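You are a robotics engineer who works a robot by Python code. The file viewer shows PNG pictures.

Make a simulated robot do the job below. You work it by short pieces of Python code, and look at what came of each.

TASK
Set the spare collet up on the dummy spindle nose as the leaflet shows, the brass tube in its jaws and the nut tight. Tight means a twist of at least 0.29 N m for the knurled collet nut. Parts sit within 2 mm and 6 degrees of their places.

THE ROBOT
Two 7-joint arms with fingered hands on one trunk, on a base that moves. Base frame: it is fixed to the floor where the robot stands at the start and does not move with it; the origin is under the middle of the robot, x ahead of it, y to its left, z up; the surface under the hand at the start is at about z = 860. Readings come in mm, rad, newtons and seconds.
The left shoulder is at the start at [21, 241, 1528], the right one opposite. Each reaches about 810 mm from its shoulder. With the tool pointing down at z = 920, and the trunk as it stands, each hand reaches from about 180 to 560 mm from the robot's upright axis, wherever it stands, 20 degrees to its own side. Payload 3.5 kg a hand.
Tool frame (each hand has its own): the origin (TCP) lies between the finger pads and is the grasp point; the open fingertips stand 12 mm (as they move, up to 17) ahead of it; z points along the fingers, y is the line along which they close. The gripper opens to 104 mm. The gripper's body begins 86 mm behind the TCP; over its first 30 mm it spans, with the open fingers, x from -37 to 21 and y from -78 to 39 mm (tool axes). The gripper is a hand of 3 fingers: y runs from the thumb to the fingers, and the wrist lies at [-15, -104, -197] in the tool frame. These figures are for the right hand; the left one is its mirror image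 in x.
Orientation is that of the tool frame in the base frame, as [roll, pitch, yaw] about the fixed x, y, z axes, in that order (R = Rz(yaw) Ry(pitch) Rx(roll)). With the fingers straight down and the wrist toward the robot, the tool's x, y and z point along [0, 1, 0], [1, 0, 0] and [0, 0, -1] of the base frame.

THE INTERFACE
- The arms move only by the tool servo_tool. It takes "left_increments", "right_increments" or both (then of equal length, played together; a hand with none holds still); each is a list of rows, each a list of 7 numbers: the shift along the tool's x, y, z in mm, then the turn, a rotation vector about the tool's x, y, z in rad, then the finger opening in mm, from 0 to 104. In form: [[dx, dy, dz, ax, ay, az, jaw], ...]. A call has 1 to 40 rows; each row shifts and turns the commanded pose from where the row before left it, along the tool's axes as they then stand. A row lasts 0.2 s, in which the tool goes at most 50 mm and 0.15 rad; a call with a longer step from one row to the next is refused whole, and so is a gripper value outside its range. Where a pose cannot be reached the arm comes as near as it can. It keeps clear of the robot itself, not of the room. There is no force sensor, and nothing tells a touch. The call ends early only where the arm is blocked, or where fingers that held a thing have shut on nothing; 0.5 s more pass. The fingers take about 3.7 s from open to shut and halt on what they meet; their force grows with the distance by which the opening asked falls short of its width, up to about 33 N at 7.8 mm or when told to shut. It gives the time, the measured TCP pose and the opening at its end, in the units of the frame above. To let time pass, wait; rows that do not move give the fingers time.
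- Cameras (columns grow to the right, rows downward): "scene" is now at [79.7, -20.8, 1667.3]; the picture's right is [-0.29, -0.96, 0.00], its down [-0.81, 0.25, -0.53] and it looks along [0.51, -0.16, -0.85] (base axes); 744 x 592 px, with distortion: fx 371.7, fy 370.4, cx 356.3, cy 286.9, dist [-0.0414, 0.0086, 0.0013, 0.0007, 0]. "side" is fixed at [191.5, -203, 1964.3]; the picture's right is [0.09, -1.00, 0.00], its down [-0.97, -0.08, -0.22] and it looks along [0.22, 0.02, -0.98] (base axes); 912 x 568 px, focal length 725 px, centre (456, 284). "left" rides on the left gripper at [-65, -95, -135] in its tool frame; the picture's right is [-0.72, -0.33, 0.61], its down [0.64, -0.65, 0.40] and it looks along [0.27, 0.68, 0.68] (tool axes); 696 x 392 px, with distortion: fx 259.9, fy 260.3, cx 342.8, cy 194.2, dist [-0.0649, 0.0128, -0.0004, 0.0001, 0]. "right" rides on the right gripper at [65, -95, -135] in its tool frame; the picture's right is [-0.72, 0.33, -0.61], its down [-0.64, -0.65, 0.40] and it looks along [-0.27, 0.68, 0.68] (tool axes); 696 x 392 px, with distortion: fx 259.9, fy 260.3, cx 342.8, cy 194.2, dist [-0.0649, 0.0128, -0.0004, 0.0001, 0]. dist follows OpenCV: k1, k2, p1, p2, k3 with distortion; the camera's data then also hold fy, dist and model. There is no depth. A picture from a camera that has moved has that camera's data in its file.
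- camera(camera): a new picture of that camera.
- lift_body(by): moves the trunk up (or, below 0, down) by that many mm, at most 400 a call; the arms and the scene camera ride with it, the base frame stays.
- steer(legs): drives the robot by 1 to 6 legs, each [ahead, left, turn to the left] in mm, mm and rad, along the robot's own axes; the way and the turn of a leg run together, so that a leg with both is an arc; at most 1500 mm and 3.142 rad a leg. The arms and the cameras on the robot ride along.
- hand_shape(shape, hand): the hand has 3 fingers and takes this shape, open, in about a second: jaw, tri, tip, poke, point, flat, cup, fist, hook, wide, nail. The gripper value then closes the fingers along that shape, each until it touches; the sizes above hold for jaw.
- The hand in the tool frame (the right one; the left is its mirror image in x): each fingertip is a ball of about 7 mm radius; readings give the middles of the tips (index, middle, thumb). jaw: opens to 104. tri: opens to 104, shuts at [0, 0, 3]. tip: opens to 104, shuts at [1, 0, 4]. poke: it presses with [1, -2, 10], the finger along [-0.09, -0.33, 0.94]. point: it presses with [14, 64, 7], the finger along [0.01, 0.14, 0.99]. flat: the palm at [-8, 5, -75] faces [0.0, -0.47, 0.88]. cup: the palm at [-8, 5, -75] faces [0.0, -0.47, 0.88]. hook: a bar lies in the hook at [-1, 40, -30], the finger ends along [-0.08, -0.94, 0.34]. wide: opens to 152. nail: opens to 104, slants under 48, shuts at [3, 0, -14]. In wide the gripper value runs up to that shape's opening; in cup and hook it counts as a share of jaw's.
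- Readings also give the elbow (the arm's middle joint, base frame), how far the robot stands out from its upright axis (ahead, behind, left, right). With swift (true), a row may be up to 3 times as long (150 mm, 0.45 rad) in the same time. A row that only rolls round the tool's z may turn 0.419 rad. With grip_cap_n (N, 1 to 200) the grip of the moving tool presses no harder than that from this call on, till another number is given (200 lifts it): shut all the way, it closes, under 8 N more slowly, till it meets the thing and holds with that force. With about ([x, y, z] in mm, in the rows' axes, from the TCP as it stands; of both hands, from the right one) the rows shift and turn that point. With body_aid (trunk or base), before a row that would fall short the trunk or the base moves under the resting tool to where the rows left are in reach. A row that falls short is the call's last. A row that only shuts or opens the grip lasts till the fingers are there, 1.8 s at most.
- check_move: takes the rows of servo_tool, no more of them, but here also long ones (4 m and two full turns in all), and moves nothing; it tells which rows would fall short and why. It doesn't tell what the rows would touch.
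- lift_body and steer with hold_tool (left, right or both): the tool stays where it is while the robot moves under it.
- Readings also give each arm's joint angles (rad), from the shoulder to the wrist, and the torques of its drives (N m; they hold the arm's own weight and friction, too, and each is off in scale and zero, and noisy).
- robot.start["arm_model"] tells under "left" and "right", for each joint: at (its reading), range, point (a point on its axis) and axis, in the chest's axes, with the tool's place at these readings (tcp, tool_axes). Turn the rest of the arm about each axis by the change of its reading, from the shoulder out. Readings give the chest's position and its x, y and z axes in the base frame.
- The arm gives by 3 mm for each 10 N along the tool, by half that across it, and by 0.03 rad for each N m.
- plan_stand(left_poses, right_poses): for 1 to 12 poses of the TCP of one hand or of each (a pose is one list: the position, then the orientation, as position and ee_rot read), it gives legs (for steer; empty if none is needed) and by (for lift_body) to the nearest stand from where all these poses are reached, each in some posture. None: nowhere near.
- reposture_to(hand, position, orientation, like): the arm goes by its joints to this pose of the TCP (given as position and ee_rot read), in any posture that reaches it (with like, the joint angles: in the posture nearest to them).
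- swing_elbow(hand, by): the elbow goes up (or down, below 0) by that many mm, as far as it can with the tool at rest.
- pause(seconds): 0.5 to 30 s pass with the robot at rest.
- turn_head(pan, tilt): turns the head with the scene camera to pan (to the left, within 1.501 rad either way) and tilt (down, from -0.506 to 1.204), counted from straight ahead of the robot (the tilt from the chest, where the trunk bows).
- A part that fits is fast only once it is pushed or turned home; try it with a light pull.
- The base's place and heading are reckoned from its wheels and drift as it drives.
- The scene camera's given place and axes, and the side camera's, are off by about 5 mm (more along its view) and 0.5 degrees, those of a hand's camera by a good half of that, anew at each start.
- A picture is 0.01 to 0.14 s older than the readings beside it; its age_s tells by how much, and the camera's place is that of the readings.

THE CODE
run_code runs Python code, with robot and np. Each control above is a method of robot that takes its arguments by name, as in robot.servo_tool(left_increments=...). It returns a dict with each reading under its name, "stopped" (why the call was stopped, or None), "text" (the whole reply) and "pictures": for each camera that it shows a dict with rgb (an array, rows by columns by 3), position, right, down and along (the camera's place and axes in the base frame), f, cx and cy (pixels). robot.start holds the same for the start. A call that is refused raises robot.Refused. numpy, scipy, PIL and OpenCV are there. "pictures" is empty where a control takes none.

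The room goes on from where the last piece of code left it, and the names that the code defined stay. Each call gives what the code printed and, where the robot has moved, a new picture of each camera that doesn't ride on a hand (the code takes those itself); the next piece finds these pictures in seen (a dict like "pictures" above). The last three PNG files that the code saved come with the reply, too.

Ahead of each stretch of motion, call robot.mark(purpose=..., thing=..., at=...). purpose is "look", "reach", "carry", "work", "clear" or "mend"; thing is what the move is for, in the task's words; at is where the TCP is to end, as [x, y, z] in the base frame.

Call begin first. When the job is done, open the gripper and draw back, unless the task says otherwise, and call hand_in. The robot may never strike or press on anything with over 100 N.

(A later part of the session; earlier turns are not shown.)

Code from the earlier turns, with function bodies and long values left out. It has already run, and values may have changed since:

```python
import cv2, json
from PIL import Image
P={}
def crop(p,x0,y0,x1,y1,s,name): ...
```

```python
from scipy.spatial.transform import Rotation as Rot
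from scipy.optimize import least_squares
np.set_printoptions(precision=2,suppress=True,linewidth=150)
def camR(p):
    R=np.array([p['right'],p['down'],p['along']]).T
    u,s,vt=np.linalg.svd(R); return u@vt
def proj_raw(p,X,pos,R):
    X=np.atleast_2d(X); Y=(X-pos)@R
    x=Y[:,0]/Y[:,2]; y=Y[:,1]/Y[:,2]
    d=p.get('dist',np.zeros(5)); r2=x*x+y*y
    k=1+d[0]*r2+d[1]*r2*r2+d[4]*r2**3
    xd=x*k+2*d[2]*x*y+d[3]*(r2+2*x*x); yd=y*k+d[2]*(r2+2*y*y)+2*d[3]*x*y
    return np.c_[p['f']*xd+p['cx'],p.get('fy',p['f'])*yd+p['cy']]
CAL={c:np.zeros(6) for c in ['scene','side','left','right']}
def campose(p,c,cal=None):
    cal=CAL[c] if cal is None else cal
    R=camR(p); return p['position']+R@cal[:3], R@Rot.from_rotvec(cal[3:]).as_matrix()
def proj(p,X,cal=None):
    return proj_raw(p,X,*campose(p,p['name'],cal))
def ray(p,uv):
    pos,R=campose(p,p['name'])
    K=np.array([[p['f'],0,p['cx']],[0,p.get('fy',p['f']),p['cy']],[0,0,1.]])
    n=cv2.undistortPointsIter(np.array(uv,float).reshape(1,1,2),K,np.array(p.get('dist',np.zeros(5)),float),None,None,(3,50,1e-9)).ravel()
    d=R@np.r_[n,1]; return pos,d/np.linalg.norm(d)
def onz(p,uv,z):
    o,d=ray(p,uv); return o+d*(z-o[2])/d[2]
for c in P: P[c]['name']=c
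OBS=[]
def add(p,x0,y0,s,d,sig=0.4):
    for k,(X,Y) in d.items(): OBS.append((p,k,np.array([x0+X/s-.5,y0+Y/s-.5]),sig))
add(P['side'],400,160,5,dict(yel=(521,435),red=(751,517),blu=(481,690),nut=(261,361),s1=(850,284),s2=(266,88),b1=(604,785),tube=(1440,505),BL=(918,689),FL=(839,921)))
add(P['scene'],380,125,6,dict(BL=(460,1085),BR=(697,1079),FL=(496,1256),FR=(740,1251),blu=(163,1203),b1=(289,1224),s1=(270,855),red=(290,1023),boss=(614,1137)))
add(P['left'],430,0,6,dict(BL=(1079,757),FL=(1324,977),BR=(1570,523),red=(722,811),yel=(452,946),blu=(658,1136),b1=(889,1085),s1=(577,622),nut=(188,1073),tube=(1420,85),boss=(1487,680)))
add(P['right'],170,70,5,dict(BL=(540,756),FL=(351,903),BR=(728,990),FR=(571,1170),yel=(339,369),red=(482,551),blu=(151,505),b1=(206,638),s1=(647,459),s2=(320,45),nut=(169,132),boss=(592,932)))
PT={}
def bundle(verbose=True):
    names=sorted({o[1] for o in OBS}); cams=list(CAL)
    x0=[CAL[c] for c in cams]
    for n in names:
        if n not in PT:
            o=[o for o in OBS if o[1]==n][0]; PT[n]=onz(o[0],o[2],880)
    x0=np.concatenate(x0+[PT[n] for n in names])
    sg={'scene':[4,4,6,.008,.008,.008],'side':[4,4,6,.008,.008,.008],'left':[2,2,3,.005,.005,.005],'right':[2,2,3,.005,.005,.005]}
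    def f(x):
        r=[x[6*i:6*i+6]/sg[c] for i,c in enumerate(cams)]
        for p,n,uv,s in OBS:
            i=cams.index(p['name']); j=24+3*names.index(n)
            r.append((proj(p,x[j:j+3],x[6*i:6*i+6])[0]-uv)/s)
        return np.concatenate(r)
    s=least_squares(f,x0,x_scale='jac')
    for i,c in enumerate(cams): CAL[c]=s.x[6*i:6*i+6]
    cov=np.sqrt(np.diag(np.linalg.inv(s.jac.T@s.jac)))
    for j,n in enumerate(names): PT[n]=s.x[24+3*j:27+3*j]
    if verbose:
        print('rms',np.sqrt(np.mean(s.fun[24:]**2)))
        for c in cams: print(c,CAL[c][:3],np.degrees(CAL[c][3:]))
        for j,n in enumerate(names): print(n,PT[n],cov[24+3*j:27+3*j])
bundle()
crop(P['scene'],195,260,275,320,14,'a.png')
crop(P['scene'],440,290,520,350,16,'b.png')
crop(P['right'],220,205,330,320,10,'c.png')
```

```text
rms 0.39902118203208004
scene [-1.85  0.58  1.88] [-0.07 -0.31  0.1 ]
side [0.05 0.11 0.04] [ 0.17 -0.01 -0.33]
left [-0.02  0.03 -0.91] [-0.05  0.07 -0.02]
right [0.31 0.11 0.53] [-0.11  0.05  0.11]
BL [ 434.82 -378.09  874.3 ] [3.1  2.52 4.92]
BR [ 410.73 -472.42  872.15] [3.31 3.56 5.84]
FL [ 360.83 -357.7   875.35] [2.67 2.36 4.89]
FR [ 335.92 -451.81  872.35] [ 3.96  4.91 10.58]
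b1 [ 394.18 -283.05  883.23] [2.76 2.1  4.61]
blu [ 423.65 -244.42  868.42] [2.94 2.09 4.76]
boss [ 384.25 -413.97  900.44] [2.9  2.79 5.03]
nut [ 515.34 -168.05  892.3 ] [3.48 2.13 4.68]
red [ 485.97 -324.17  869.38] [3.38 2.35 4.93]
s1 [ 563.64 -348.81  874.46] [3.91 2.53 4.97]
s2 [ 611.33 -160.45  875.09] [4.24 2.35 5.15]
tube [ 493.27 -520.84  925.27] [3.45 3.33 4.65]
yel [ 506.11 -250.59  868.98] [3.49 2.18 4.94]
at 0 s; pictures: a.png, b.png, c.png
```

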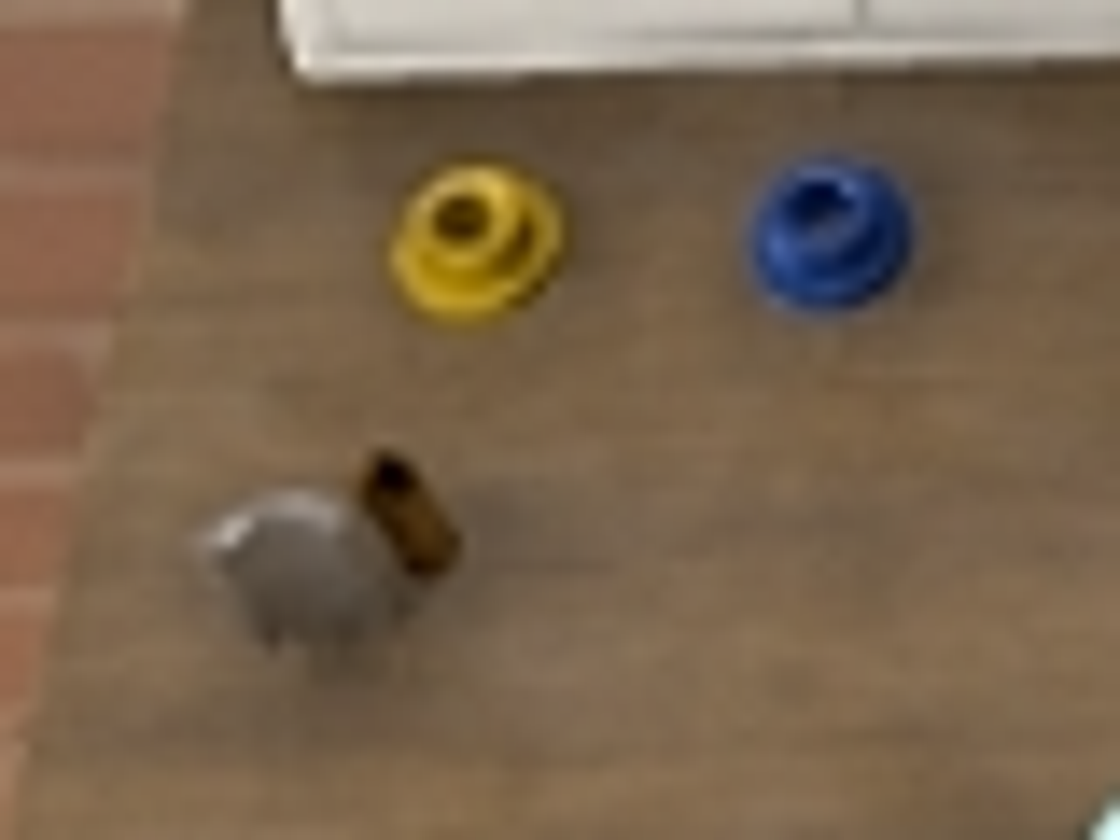

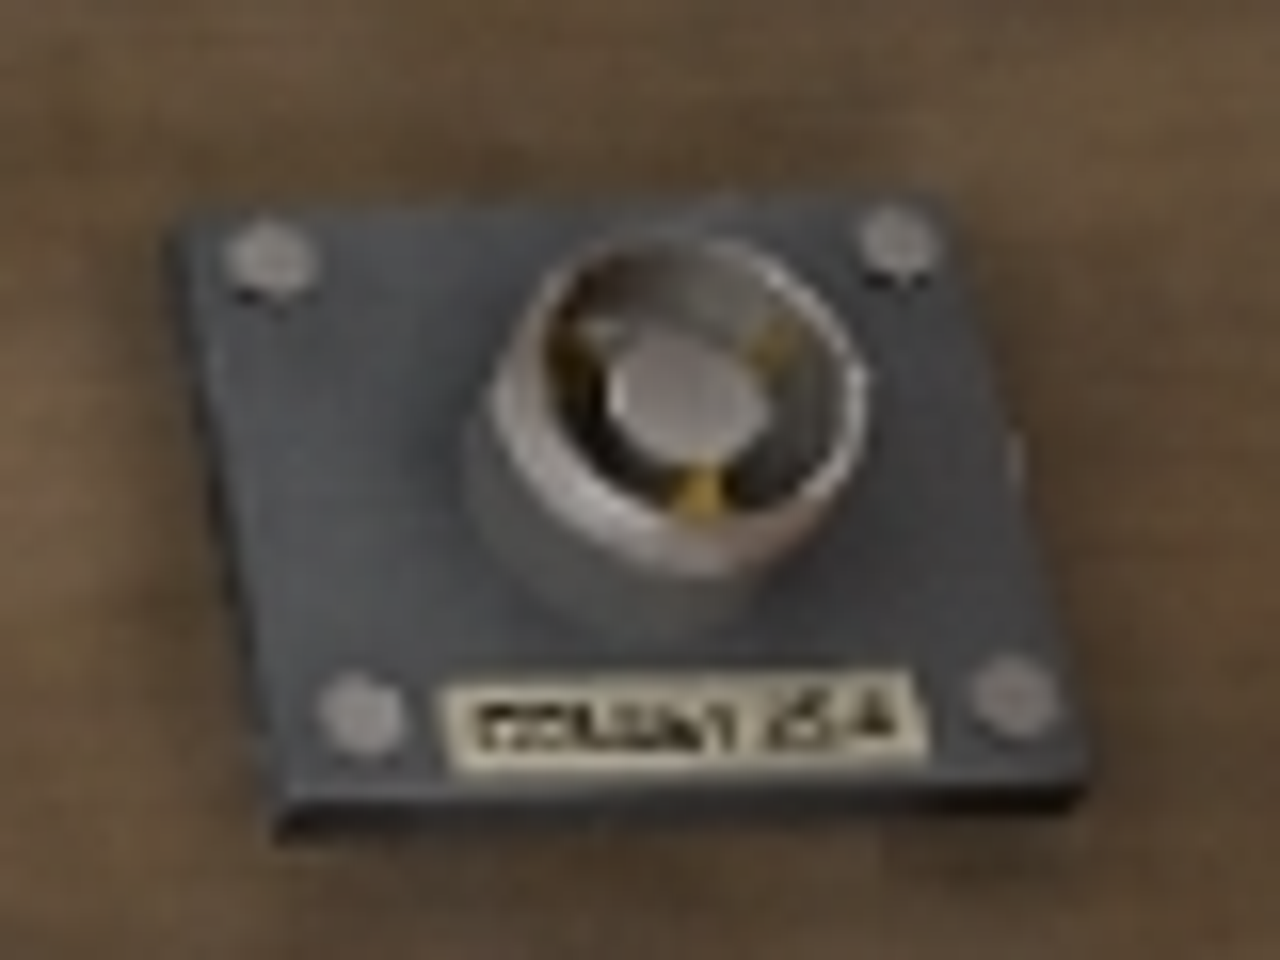

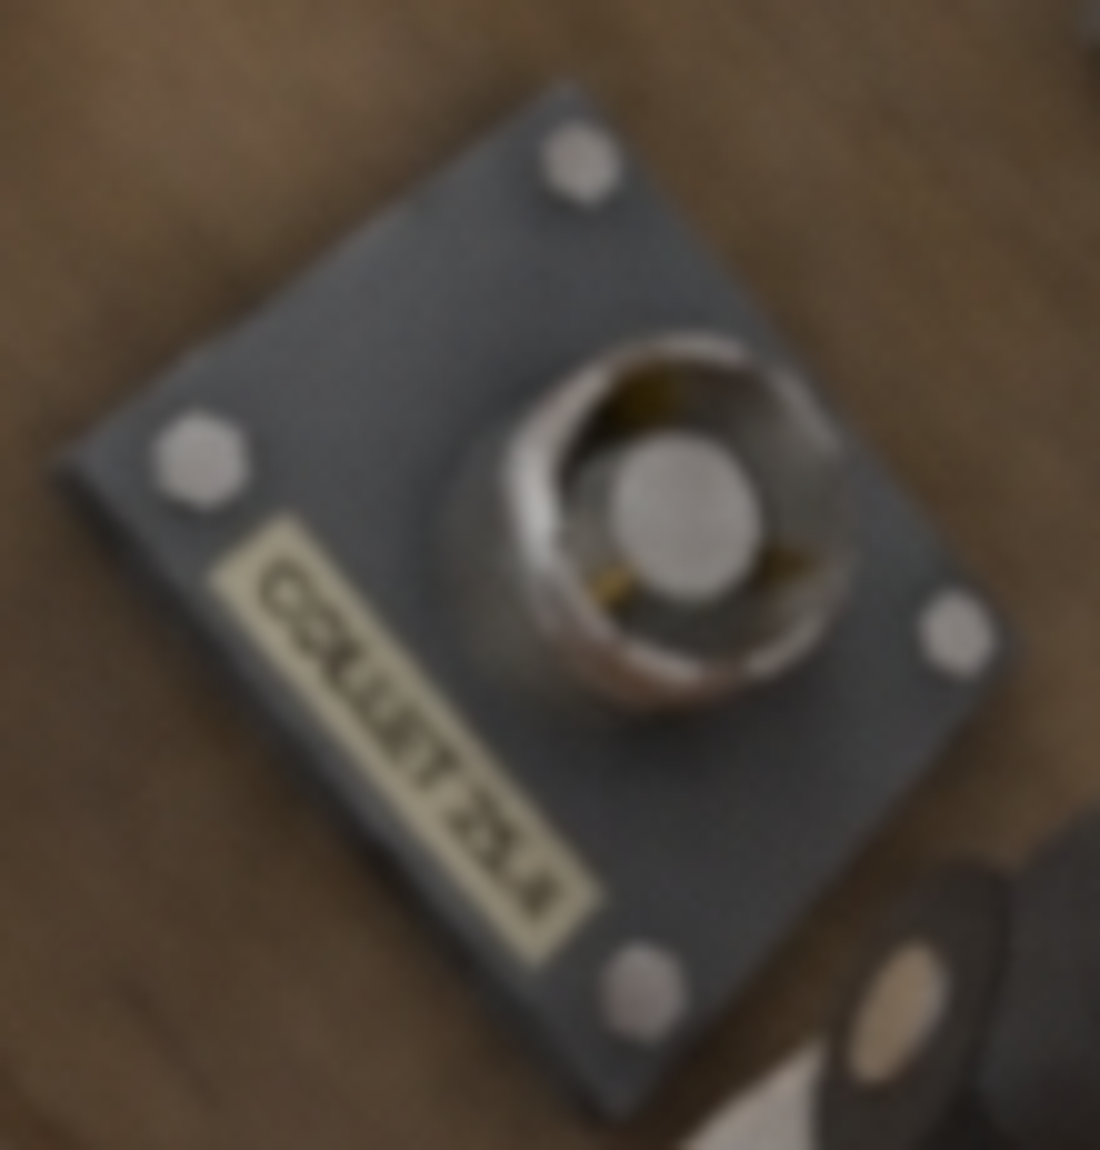

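```python
def ortho(p,c,half,z,s=10,grid=10,gain=1.5):
    n=int(2*half*s)
    jj,ii=np.meshgrid(np.arange(n),np.arange(n))
    X=c[0]+half-(ii+.5)/s; Y=c[1]+half-(jj+.5)/s
    uv=proj(p,np.c_[X.ravel(),Y.ravel(),np.full(n*n,z)]).astype(np.float32)
    im=cv2.remap(p['rgb'],uv[:,0].reshape(n,n),uv[:,1].reshape(n,n),cv2.INTER_CUBIC)
    im=np.clip(im.astype(float)*gain,0,255).astype(np.uint8)
    if grid:
        for x in np.arange(np.ceil((c[0]-half)/grid)*grid,c[0]+half,grid):
            for y in np.arange(np.ceil((c[1]-half)/grid)*grid,c[1]+half,grid):
                cv2.circle(im,(int((c[1]+half-y)*s),int((c[0]+half-x)*s)),1,(0,255,0),-1)
            cv2.putText(im,'%d'%x,(0,int((c[0]+half-x)*s)+4),0,.4,(0,255,0))
        for y in np.arange(np.ceil((c[1]-half)/grid)*grid,c[1]+half,grid):
            cv2.putText(im,'%d'%y,(int((c[1]+half-y)*s)-15,12),0,.4,(0,255,0))
    return im
def save(ims,name,cols=None):
    if isinstance(ims,list):
        cols=cols or len(ims); h=max(i.shape[0] for i in ims); w=max(i.shape[1] for i in ims)
        rows=-(-len(ims)//cols); o=np.zeros((rows*h,cols*w,3),np.uint8)
        for k,i in enumerate(ims): o[(k//cols)*h:(k//cols)*h+i.shape[0],(k%cols)*w:(k%cols)*w+i.shape[1]]=i
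        ims=o
    Image.fromarray(ims).save(name)
save(ortho(P['side'],(500,-200),520,860,s=1.4,grid=50,gain=1.2),'a.png')
for n,uv in dict(A=(538,200),B=(641,232),C=(236,146),b3=(251,146)).items(): print(n,onz(P['side'],uv,888))
save([ortho(P[c],(384,-414),35,900,s=9) for c in P],'b.png',2)
ims=[]
for uv in [(538,202),(641,234),(238,148)]:
    c=onz(P['side'],uv,888)
    ims+= [ortho(P[k],c,30,888,s=7) for k in P]
save(ims,'c.png',4)
```

```text
A [ 580.7  -297.22  888.  ]
B [ 543.26 -459.53  888.  ]
C [626.91 187.34 888.  ]
b3 [629.1  163.58 888.  ]
at 0 s; pictures: a.png, b.png, c.png
```

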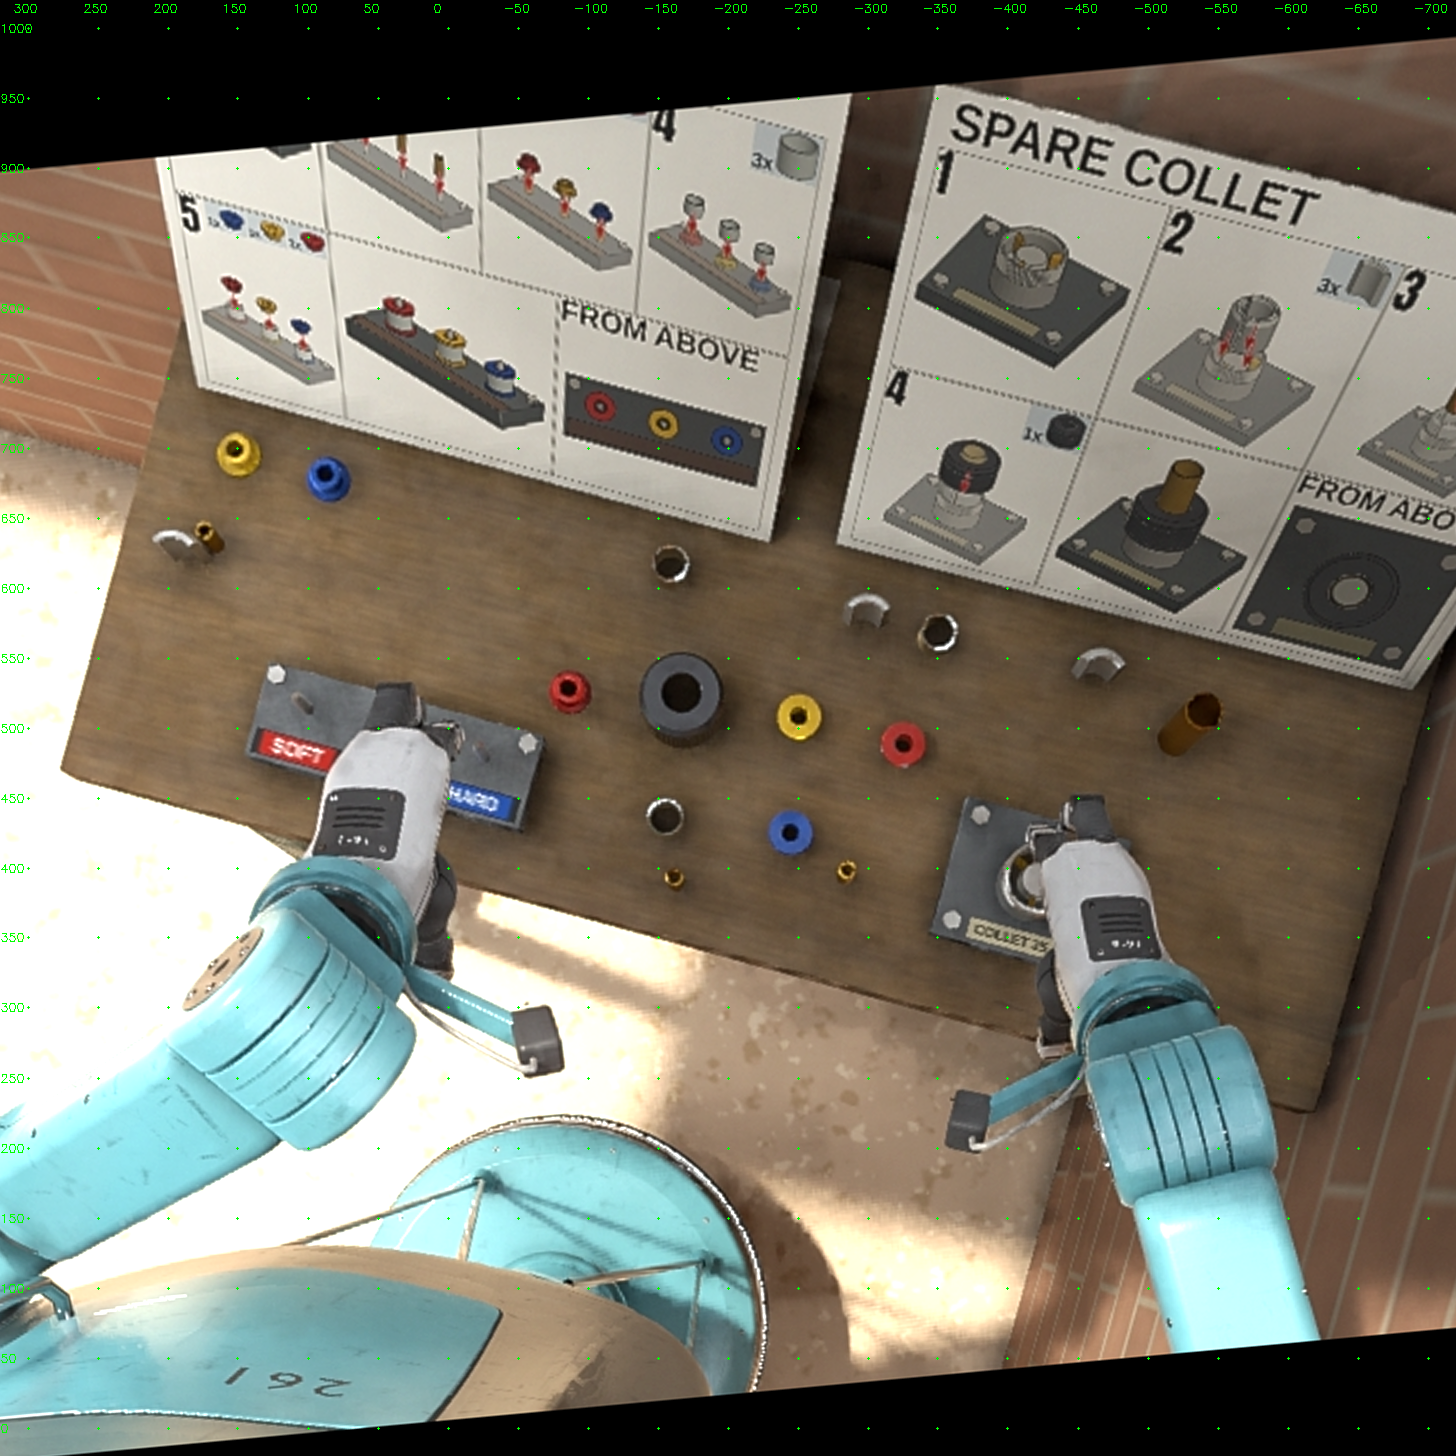

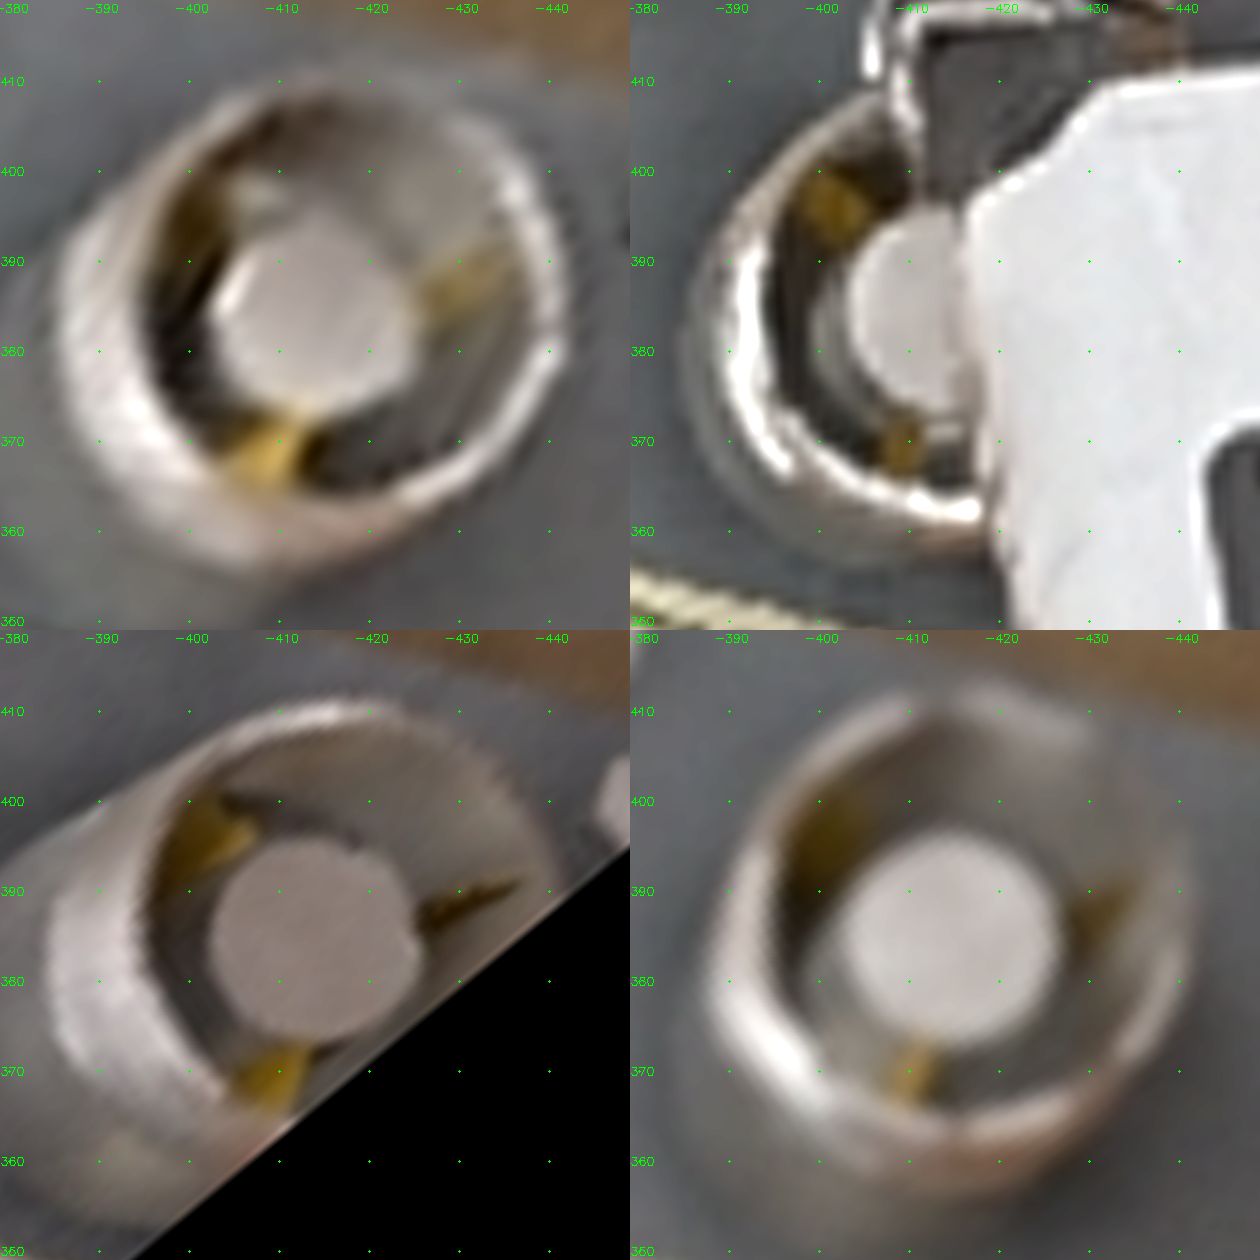

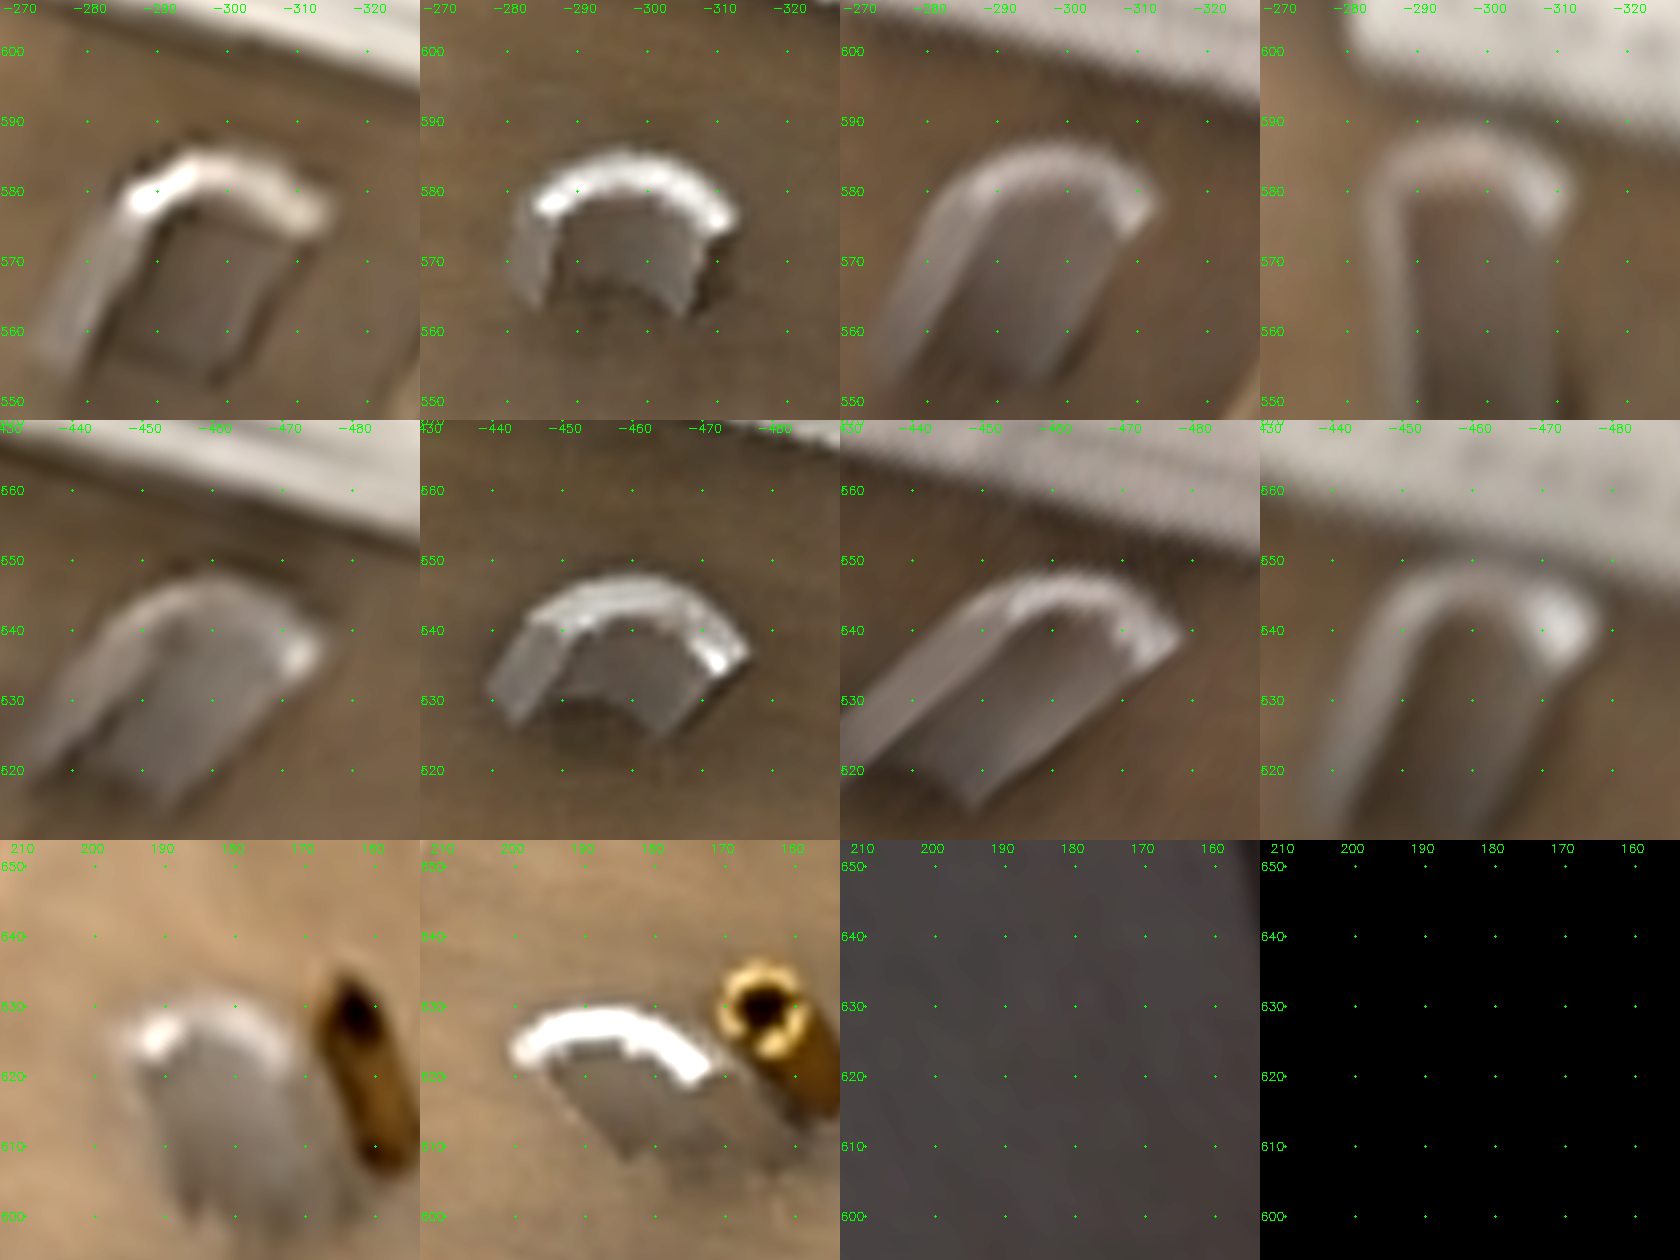

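```python
AM=robot.start['arm_model']
def rv(a,t):
    a=np.array(a); a=a/np.linalg.norm(a); K=np.array([[0,-a[2],a[1]],[a[2],0,-a[0]],[-a[1],a[0],0]])
    return np.eye(3)+np.sin(t)*K+(1-np.cos(t))*K@K
def fk(h,q):
    m=AM[h]; R=np.eye(3); t=np.zeros(3); pts=[]; axs=[]
    for i in range(7):
        p=np.array(m['point'][i]); pts.append(R@p+t); axs.append(R@np.array(m['axis'][i]))
        Ri=rv(m['axis'][i],q[i]-m['at'][i]); t=t+R@(p-Ri@p); R=R@Ri
    return R@np.array(m['tcp'])+t, R@np.array(m['tool_axes']).T, np.array(pts), np.array(axs)
def Rdown(hd):
    a=np.radians(hd); y=np.array([np.cos(a),np.sin(a),0]); z=np.array([0,0,-1.]); return np.array([np.cross(y,z),y,z]).T
def jac(h,q):
    p,R,pts,axs=fk(h,q); return p,R,pts,np.r_[np.cross(axs,p-pts).T,axs.T]
def ik(h,p,R,q0,it=60):
    q=np.array(q0,float); rg=np.array(AM[h]['range'])
    for k in range(it):
        pp,RR,pts,J=jac(h,q)
        e=np.r_[(p-pp)/300,Rot.from_matrix(R@RR.T).as_rotvec()]
        if np.linalg.norm(e)<1e-3: break
        J=J.copy(); J[:3]/=300
        dq=J.T@np.linalg.solve(J@J.T+1e-3*np.eye(6),e)
        hit=((q+dq<rg[:,0]+.03)&(dq<0))|((q+dq>rg[:,1]-.03)&(dq>0))
        if hit.any():
            J[:,hit]*=.05; dq=J.T@np.linalg.solve(J@J.T+1e-3*np.eye(6),e); dq[hit]*=.05
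        q=np.clip(q+dq*min(1,.4/max(1e-9,abs(dq).max())),rg[:,0]+.03,rg[:,1]-.03)
    return q,np.linalg.norm(e),pts
print(fk('right',np.zeros(7)))
for uv in [(604,425),(583,562)]: 
    w=onz(P['side'],uv,0); print('wall',w,w[:2]@[.254,.967])
def pose(p,hd): return list(map(float,p))+list(map(float,Rot.from_matrix(Rdown(hd)).as_euler('xyz')))
N=np.array([384.5,-414.3])
def slot(a,z=916): return np.r_[N+16*np.array([np.cos(np.radians(a)),np.sin(np.radians(a))]),z]
T=dict(A=((581,-298,888),-6),B=((543,-460,888),-8),C=((626,185,888),-6),s1=(slot(-14.7),-14.7),s2=(slot(105.3),105.3),s3=(slot(225.3),225.3),tube=((493,-521,912),0),nut=((515,-168,885),0))
for k,(p,hd) in T.items():
    for h in ['right','left']:
        r=robot.plan_stand(**{h+'_poses':[pose(p,hd)]}); print(k,h,r['text'].replace('\n',' ')[:200])
for h in ['right','left']:
    print(h,robot.plan_stand(**{h+'_poses':[pose(*v) for v in T.values()]})['text'])
```

```text
(array([ -15.41, -225.41, -800.34]), array([[-0. ,  0.8, -0.6],
       [ 1. ,  0. ,  0. ],
       [ 0. , -0.6, -0.8]]), array([[  20.  , -173.5 ,    0.  ],
       [  20.  , -240.5 ,    0.  ],
       [  19.96, -240.55,  -90.48],
       [  48.74, -240.47, -301.6 ],
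       [  20.03, -240.57, -390.66],
       [  20.  , -240.49, -579.98],
       [  19.92, -240.56, -634.94]]), array([[ 0., -1.,  0.],
       [-1.,  0.,  0.],
       [-0.,  0., -1.],
       [ 0., -1., -0.],
       [-0.,  0., -1.],
       [ 0., -1., -0.],
       [-0.,  0., -1.]]))
wall [ 288.36 -591.85    0.  ] -499.0794370349513
wall [ -60.58 -554.33    0.  ] -551.4282392998765
A right legs: [] by: -300.0
A left legs: [[150.0, -150.0, 0.0]] by: -400.0
B right legs: [] by: -300.0
B left legs: [[150.0, -300.0, 0.0]] by: -300.0
C right legs: [[75.0, 150.0, 0.0]] by: -400.0
C left legs: [] by: -400.0
s1 right legs: [] by: -100.0
s1 left legs: [[150.0, -300.0, 0.0]] by: -100.0
s2 right legs: [] by: -300.0
s2 left legs: [[150.0, -300.0, 0.0], [0.0, 0.0, -0.262]] by: -300.0
s3 right legs: [] by: -200.0
s3 left legs: [[150.0, -225.0, 0.0]] by: -300.0
tube right legs: [] by: -300.0
tube left legs: [[75.0, -300.0, 0.0], [0.0, 0.0, -0.262]] by: -400.0
nut right legs: [] by: -200.0
nut left legs: [[75.0, -75.0, 0.0]] by: -300.0
right legs: [[75.0, 75.0, 0.0], [0.0, 0.0, 0.262]]
by: -300.0
left legs: [[75.0, -300.0, 0.0], [0.0, 0.0, -0.262]]
by: -300.0
at 0 s; pictures: scene, side
```

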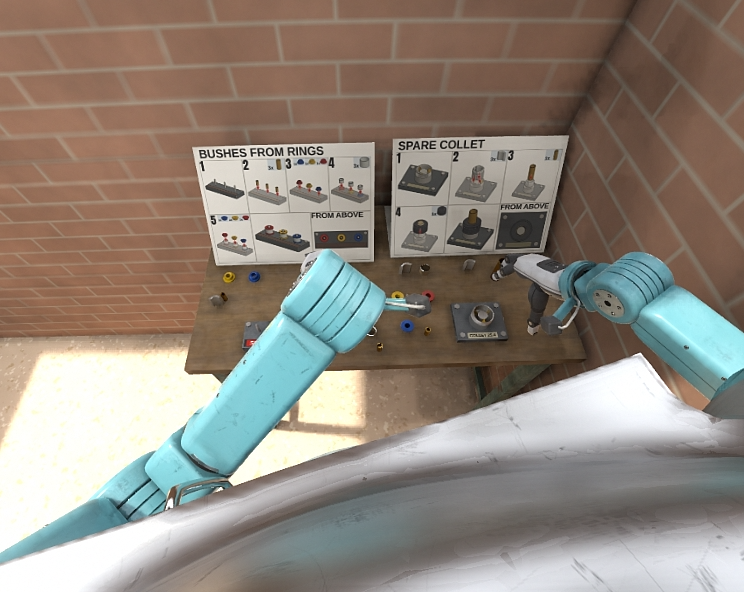

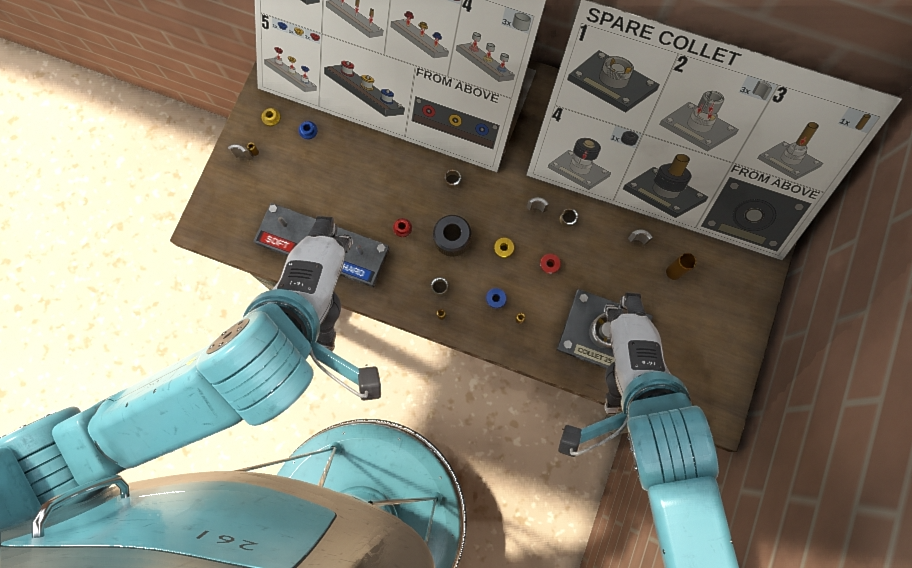

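```python
def tochest(st,p,R):
    x,y,th,lift=st; Rc=rv([0,0,1],np.radians(th)); c=np.array([x,y,1528.5+lift])
    return Rc.T@(np.array(p)-c),Rc.T@R,Rc,c
rng=np.random.default_rng(0)
def sols(h,st,p,hd,n=25):
    pc,Rc_,Rc,c=tochest(st,p,Rdown(hd)); rg=np.array(AM[h]['range']); out=[]
    for i in range(n):
        q,e,pts=ik(h,pc,Rc_,rng.uniform(rg[:,0],rg[:,1])*.8,40)
        if e<2e-3: out.append((q,Rc@pts[3]+c,np.minimum(q-rg[:,0],rg[:,1]-q).min()))
    return out
import time
t=time.time()
for st in [(0,0,0,-200),(75,75,15,-300),(120,100,15,-200)]:
    print(st)
    for k in ['s3','s2','A','C']:
        for q,el,m in sorted(sols('right',st,*T[k],n=30 if k=='s3' else 12),key=lambda s:-s[2])[:(8 if k=='s3' else 3)]: print(' ',k,q,el.round(),'v',round(el[:2]@[.254,.967]),round(m,2))
print(time.time()-t)
```

```text
(0, 0, 0, -200)
  s3 [ 1.53  0.77 -2.29  1.41 -1.57  1.46 -0.13] [ 250. -436. 1300.] v -358 0.27
  s3 [ 0.57 -0.22  0.67  1.41 -1.16 -1.81  1.6 ] [ 200. -193. 1089.] v -136 0.18
  s3 [ 0.58 -0.23  0.69  1.41 -1.18 -1.8   1.59] [ 201. -190. 1091.] v -133 0.17
  s3 [ 0.99  0.88 -1.4   1.41 -2.04  1.86 -0.23] [ 201. -455. 1214.] v -389 0.14
  s3 [ 1.57 -0.27  2.38  1.41  0.49  0.81 -1.19] [ 316. -179. 1308.] v -93 0.13
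  s3 [ 0.96  0.88 -1.35  1.41  1.07 -1.88  2.9 ] [ 199. -454. 1210.] v -389 0.1
  s3 [ 1.62 -0.22  2.47  1.41  0.34  0.78 -1.1 ] [ 319. -193. 1320.] v -105 0.09
  s3 [ 1.63 -0.21  2.49  1.41  0.31  0.78 -1.08] [ 319. -195. 1322.] v -107 0.08
  s2 [ 1.2   1.04 -1.77  1.11 -0.83  1.24  1.08] [ 183. -486. 1258.] v -423 0.77
  s2 [ 1.25  1.03 -1.86  1.12 -0.79  1.22  1.06] [ 186. -485. 1264.] v -422 0.71
  s2 [ 0.79  1.   -1.07  1.11  1.93 -1.44 -1.94] [ 160. -482. 1210.] v -425 0.57
  A [ 1.1   0.66 -1.6   1.13  0.74 -0.67  1.03] [ 247. -403. 1211.] v -327 0.97
  A [ 0.65  0.48 -0.64  1.13  0.42 -0.93  0.5 ] [ 205. -364. 1123.] v -299 0.88
  A [ 0.53  0.19 -0.08  1.14  0.13 -1.02  0.11] [ 196. -294. 1088.] v -234 0.59
(75, 75, 15, -300)
  s3 [-0.23  2.01 -0.59  2.03 -1.59  1.29 -0.14] [ 276. -410. 1332.] v -327 0.49
  s3 [ 0.1   1.86 -0.78  2.03 -1.7   1.49 -0.15] [ 246. -434. 1297.] v -357 0.49
  s3 [-0.06  1.92 -0.68  2.03 -1.66  1.41 -0.14] [ 258. -425. 1312.] v -346 0.49
  s3 [-0.04  1.91 -0.68  2.03 -1.66  1.42 -0.14] [ 257. -426. 1311.] v -347 0.49
  s3 [ 0.26  1.82 -0.89  2.03 -1.73  1.55 -0.16] [ 237. -439. 1284.] v -364 0.46
  s3 [ 1.67 -0.02  2.06  2.03 -2.05 -0.63  1.01] [ 453.  -94. 1244.] v 24 0.39
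  s3 [-0.46  2.19 -0.55  2.03 -1.46  1.06 -0.15] [ 313. -374. 1362.] v -282 0.38
  s3 [ 0.76  1.76 -1.29  2.03 -1.81  1.68 -0.19] [ 220. -447. 1256.] v -376 0.33
  s2 [ 0.16  1.92 -1.07  1.58 -0.42  1.15  0.72] [ 233. -434. 1310.] v -360 0.64
  s2 [ 1.84  1.93 -2.1   1.58  2.08 -1.53 -1.99] [ 157. -453. 1192.] v -398 0.47
  s2 [ 2.03  1.98 -2.19  1.58  2.   -1.62 -1.95] [ 152. -449. 1170.] v -396 0.38
  A [-0.19  1.49 -0.24  1.92  0.72 -0.8   1.11] [ 255. -436. 1193.] v -357 0.59
  A [-0.29  1.19  0.09  1.92  0.71 -1.01  0.8 ] [ 226. -425. 1116.] v -353 0.59
  A [-0.22  0.96  0.21  1.92  0.65 -1.17  0.58] [ 214. -397. 1059.] v -330 0.59
  C [ 1.29  0.11 -1.64  1.18  0.69 -1.36  1.61] [ 438.  -80. 1144.] v 34 0.51
  C [ 1.4   0.09 -1.81  1.18 -2.31  1.28 -1.45] [ 443.  -75. 1169.] v 40 0.49
  C [ 1.57  0.02 -2.11  1.18  1.06 -1.12  1.82] [ 443.  -56. 1212.] v 58 0.42
(120, 100, 15, -200)
  s3 [ 0.13  1.69 -1.08  1.91 -1.92  1.28 -0.09] [ 291. -416. 1341.] v -328 0.61
  s3 [ 0.83  1.68 -1.72  1.91 -1.96  1.36 -0.12] [ 275. -421. 1328.] v -337 0.61
  s3 [ 0.55  1.68 -1.46  1.91 -1.95  1.33 -0.11] [ 281. -419. 1333.] v -334 0.61
  s3 [-0.1   1.71 -0.88  1.91 -1.9   1.25 -0.07] [ 299. -413. 1346.] v -324 0.61
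  s3 [-0.59  1.83 -0.52  1.91 -1.81  1.09 -0.02] [ 332. -398. 1367.] v -300 0.56
  s3 [-0.7   1.88 -0.46  1.91 -1.78  1.03 -0.01] [ 346. -390. 1374.] v -289 0.46
  s3 [ 1.33  0.08  2.16  1.91 -1.61 -0.6   0.79] [ 490.  -98. 1242.] v 30 0.4
  s3 [ 1.1  -0.05  1.96  1.91  1.7   0.87 -2.34] [ 461.  -71. 1183.] v 49 0.36
  s2 [-0.39  1.76 -0.88  1.4  -0.19  1.01  0.38] [ 308. -409. 1354.] v -318 0.76
  s2 [ 0.95  1.72 -1.93  1.4  -0.57  1.09  0.62] [ 260. -424. 1330.] v -344 0.63
  s2 [-0.64  1.81 -0.73  1.4  -0.05  1.    0.28] [ 326. -402. 1359.] v -306 0.51
  A [-0.24  0.42  0.48  1.8   0.47 -1.1   0.04] [ 199. -269. 1061.] v -210 0.71
  A [-0.2   1.42 -0.54  1.8   0.33 -0.58  1.41] [ 290. -410. 1265.] v -323 0.71
  A [-0.43  0.87  0.18  1.8   0.54 -0.85  0.58] [ 210. -368. 1144.] v -302 0.71
  C [ 0.43 -0.2  -0.49  1.24 -0.47 -1.31  0.93] [ 324.  -18. 1074.] v 65 0.2
  C [ 0.39 -0.3  -0.34  1.24 -0.59 -1.25  0.83] [ 305.    3. 1075.] v 80 0.1
  C [ 0.39 -0.31 -0.33  1.24 -0.6  -1.25  0.82] [ 304.    4. 1075.] v 81 0.09
1.0090670585632324
at 0 s; pictures: none, as the robot has not moved
```

```python
def tri(obs):
    A=np.zeros((3,3)); b=np.zeros(3)
    for p,uv in obs:
        o,d=ray(p,uv); M=np.eye(3)-np.outer(d,d); A+=M; b+=M@o
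    return np.linalg.solve(A,b)
U=np.array([.967,-.254]); V=np.array([.254,.967])
for a,b in [((901,98),(568.5,135.3)),((781,259),(543.5,252)),((527,176),(390.5,257.5)),((582,0),(392.5,138.5))]:
    X=tri([(P['side'],a),(P['scene'],b)]); print(X,X[:2]@U,X[:2]@V)
for st in [(x,y,th,l) for x,y in [(75,75),(110,60),(110,110),(140,70),(140,130)] for th in [0,15] for l in [-180,-240,-300]]:
    row=[]
    for k in T:
        s=sols('right',st,*T[k],n=10)
        pc,Rc_,Rc,c=tochest(st,T[k][0],Rdown(T[k][1])); w=pc+Rc_@[-15,-133,-176]
        row.append('%s %.2f/%d'%(k,max([a[2] for a in s]+[-1]),np.linalg.norm(w-[20,-240.5,0])))
    print(st,' '.join(row))
p,R,pts,_=fk('right',np.zeros(7)); print(R.T@(pts[5]-p))
```

```text
[ 676.28 -729.58 1116.42] 839.2762000223743 -533.7325668362927
[ 529.04 -691.09  853.47] 687.1128457418383 -533.9048348162679
[ 631.12 -279.34  857.37] 681.2481391529789 -109.81560438190454
[ 775.46 -315.85 1123.03] 830.0962247763628 -108.46385452771027
(75, 75, 0, -180) A 1.12/471 B 1.08/514 C -1.00/600 s1 0.65/387 s2 0.45/553 s3 0.29/469 tube 0.87/524 nut 0.75/406
(75, 75, 0, -240) A 0.95/438 B 1.21/483 C -1.00/574 s1 0.50/350 s2 0.60/527 s3 0.22/439 tube 1.20/497 nut 0.58/366
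(75, 75, 0, -300) A 0.83/410 B 1.07/458 C 0.05/554 s1 0.39/320 s2 0.56/508 s3 0.18/416 tube 1.15/476 nut 0.45/332
(75, 75, 15, -180) A 0.88/432 B 1.09/487 C 0.35/553 s1 0.48/372 s2 0.55/527 s3 0.37/428 tube 0.88/506 nut 0.54/366
(75, 75, 15, -240) A 0.72/395 B 0.90/454 C 0.43/525 s1 0.41/334 s2 0.72/500 s3 0.46/395 tube 0.72/478 nut 0.37/321
(75, 75, 15, -300) A 0.59/364 B 0.79/428 C 0.49/502 s1 0.30/303 s2 0.69/480 s3 0.49/369 tube 0.70/456 nut 0.23/282
(110, 60, 0, -180) A 0.94/442 B 1.18/484 C -1.00/587 s1 0.53/364 s2 0.81/522 s3 0.22/437 tube 1.07/497 nut 0.62/382
(110, 60, 0, -240) A 0.78/406 B 1.01/452 C -1.00/560 s1 0.38/324 s2 0.65/495 s3 0.17/405 tube 0.97/468 nut 0.45/339
(110, 60, 0, -300) A 0.65/376 B 0.72/425 C 0.10/539 s1 0.26/292 s2 0.60/475 s3 0.10/380 tube 0.90/446 nut 0.32/302
(110, 60, 15, -180) A 0.73/404 B 0.85/460 C 0.36/542 s1 0.44/354 s2 0.91/499 s3 0.60/399 tube 0.88/481 nut 0.44/345
(110, 60, 15, -240) A 0.57/364 B 0.83/425 C 0.44/513 s1 0.31/313 s2 0.74/471 s3 0.38/363 tube 0.72/452 nut 0.26/297
(110, 60, 15, -300) A 0.44/331 B 0.69/397 C 0.49/490 s1 0.19/279 s2 0.37/449 s3 0.26/334 tube 0.56/429 nut 0.11/254
(110, 110, 0, -180) A 1.03/458 B 1.08/514 C 0.15/557 s1 0.68/396 s2 0.64/556 s3 0.39/456 tube 0.96/534 nut 0.64/385
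(110, 110, 0, -240) A 0.86/423 B 1.20/484 C 0.16/529 s1 0.53/360 s2 0.57/531 s3 0.34/425 tube 0.83/507 nut 0.47/343
(110, 110, 0, -300) A 0.74/395 B 0.45/459 C 0.26/507 s1 0.42/331 s2 0.50/512 s3 0.25/401 tube 0.80/486 nut 0.34/307
(110, 110, 15, -180) A 0.83/423 B 1.03/493 C 0.56/511 s1 0.60/388 s2 0.92/536 s3 0.35/420 tube 0.96/521 nut 0.46/351
(110, 110, 15, -240) A 0.66/385 B 0.86/461 C 0.57/481 s1 0.48/351 s2 0.78/510 s3 0.57/387 tube 0.78/493 nut 0.28/303
(110, 110, 15, -300) A 0.54/354 B 0.68/435 C 0.38/456 s1 0.37/322 s2 0.64/490 s3 0.46/360 tube 0.66/472 nut 0.14/262
(140, 70, 0, -180) A 0.84/424 B 1.07/474 C 0.03/562 s1 0.50/360 s2 0.74/512 s3 0.37/419 tube 0.90/491 nut 0.53/363
(140, 70, 0, -240) A 0.67/386 B 0.94/440 C 0.15/535 s1 0.35/320 s2 0.74/485 s3 0.35/385 tube 0.75/462 nut 0.35/318
(140, 70, 0, -300) A 0.55/355 B 0.81/413 C 0.20/512 s1 0.23/287 s2 0.69/464 s3 0.17/358 tube 0.81/439 nut 0.21/278
(140, 70, 15, -180) A 0.65/389 B 0.59/453 C 0.44/520 s1 0.46/355 s2 0.52/493 s3 0.54/384 tube 0.68/480 nut 0.37/330
(140, 70, 15, -240) A 0.49/348 B 0.78/418 C 0.36/489 s1 0.31/315 s2 0.68/464 s3 0.38/346 tube 0.69/450 nut 0.18/279
(140, 70, 15, -300) A 0.36/313 B 0.62/389 C 0.47/465 s1 0.19/281 s2 0.53/442 s3 0.27/316 tube 0.56/427 nut -1.00/233
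(140, 130, 0, -180) A 0.96/446 B 1.11/512 C 0.29/527 s1 0.56/400 s2 0.60/555 s3 0.31/444 tube 0.94/537 nut 0.56/370
(140, 130, 0, -240) A 0.79/410 B 1.17/481 C 0.38/497 s1 0.55/365 s2 0.61/530 s3 0.29/412 tube 0.94/511 nut 0.39/326
(140, 130, 0, -300) A 0.67/380 B 1.02/456 C 0.32/473 s1 0.44/336 s2 0.50/511 s3 0.58/387 tube 0.78/490 nut 0.25/287
(140, 130, 15, -180) A 0.78/415 B 0.73/495 C 0.48/482 s1 0.52/398 s2 0.91/539 s3 0.69/413 tube 0.80/528 nut 0.41/340
(140, 130, 15, -240) A 0.61/376 B 0.56/463 C 0.46/450 s1 0.52/363 s2 0.39/513 s3 0.54/378 tube 0.77/501 nut 0.22/291
(140, 130, 15, -300) A 0.49/344 B 0.65/437 C 0.56/423 s1 0.41/334 s2 0.59/493 s3 0.44/351 tube 0.60/481 nut 0.07/247
[ -15.07 -104.36 -197.3 ]
at 0 s; pictures: none, as the robot has not moved
```

```python
def show(r,h='right'):
    print('t',r['time_s'],'stopped',r['stopped'])
    R=Rot.from_euler('xyz',r[h+'_ee_rot']).as_matrix()
    print(h,r[h+'_position'],'hd %.1f'%np.degrees(np.arctan2(R[1,1],R[0,1])),'z',R[:,2].round(3).tolist(),'gap',r[h+'_finger_gap'],'tips',r[h+'_fingertips'])
    print(' q',r[h+'_joint angles'],'tau',r[h+'_joint torques'],'elbow',r[h+'_elbow'])
robot.mark(purpose='reach',thing='collet jaw',at=[514,-185,1095])
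r=robot.steer(legs=[[127,84,0.262]]); print(r['text'])
if not r['stopped']:
    r=robot.lift_body(by=-220,hold_tool='right'); print(r['text'])
```

```text
time_s: 2.4
left_position: [460.7, 138.2, 1194.2]
left_ee_rot: [-3.14, 0.002, 1.834]
left_finger_gap: 103.5
left_shape: jaw
left_fingertips: [[-6.4, 58.3, 2.4], [11.5, 58.1, 4.6], [0.5, -59.3, 2.9]]
left_joint angles: [0.431, -0.072, -1.082, 1.923, -0.237, -1.874, 0.998]
left_joint torques: [8.25, -5.81, 2.2, 4.43, -0.33, 0.36, 0.03]
left_elbow: [214.8, 327.6, 1262.4]
right_position: [514.4, -184.2, 1094.9]
right_ee_rot: [-3.141, 0.001, 1.839]
right_finger_gap: 104.0
right_shape: jaw
right_fingertips: [[5.7, 58.1, 2.9], [-10.8, 59.4, 4.7], [0.6, -59.6, 2.3]]
right_joint angles: [-0.529, 0.742, 0.145, 2.108, 0.511, -0.916, 0.328]
right_joint torques: [1.43, 6.39, 4.24, 4.28, -0.19, 0.44, -0.03]
right_elbow: [170.2, -349.8, 1327.0]
trunk travel left (down, up): [-622.0, 132.0]
robot x, y, heading: [114.0, 99.1, 0.263]
stands out: [420.0, 240.0, 301.0, 519.0]
chest position: [116.6, 102.3, 1529.3]
chest axes: [[0.9649, 0.2626, -0.005], [-0.2627, 0.9649, -0.001], [0.0045, 0.0022, 1.0]]
head pan, tilt: [-0.297, 1.007]
time_s: 5.4
left_position: [460.6, 137.8, 1030.7]
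left_ee_rot: [3.141, 0.002, 1.834]
left_finger_gap: 103.5
left_shape: jaw
left_fingertips: [[-6.4, 58.3, 2.4], [11.5, 58.1, 4.6], [0.5, -59.3, 2.9]]
left_joint angles: [0.442, -0.073, -1.098, 1.953, -0.262, -1.895, 0.997]
left_joint torques: [7.23, -5.44, 1.94, 4.17, -0.47, 0.37, 0.1]
left_elbow: [220.8, 327.2, 1091.2]
right_position: [515.3, -184.6, 1097.1]
right_ee_rot: [3.141, 0.001, 1.839]
right_finger_gap: 104.0
right_shape: jaw
right_fingertips: [[5.7, 58.1, 2.9], [-10.8, 59.4, 4.7], [0.6, -59.6, 2.3]]
right_joint angles: [-0.576, 0.939, 0.607, 2.487, 0.88, -1.323, 0.464]
right_joint torques: [1.75, 7.57, 4.51, 2.15, -0.29, 0.61, -0.06]
right_elbow: [204.4, -386.0, 1215.5]
right hand out of reach, approached as far as the arm can: row 1
trunk travel left (down, up): [-457.0, 297.0]
robot x, y, heading: [114.3, 99.3, 0.263]
stands out: [419.0, 240.0, 299.0, 570.0]
chest position: [126.1, 103.3, 1363.2]
chest axes: [[0.9642, 0.2626, -0.0362], [-0.2628, 0.9649, 0.0], [0.0349, 0.0095, 0.9993]]
head pan, tilt: [-0.298, 1.009]
at 5 s; pictures: scene, side
```

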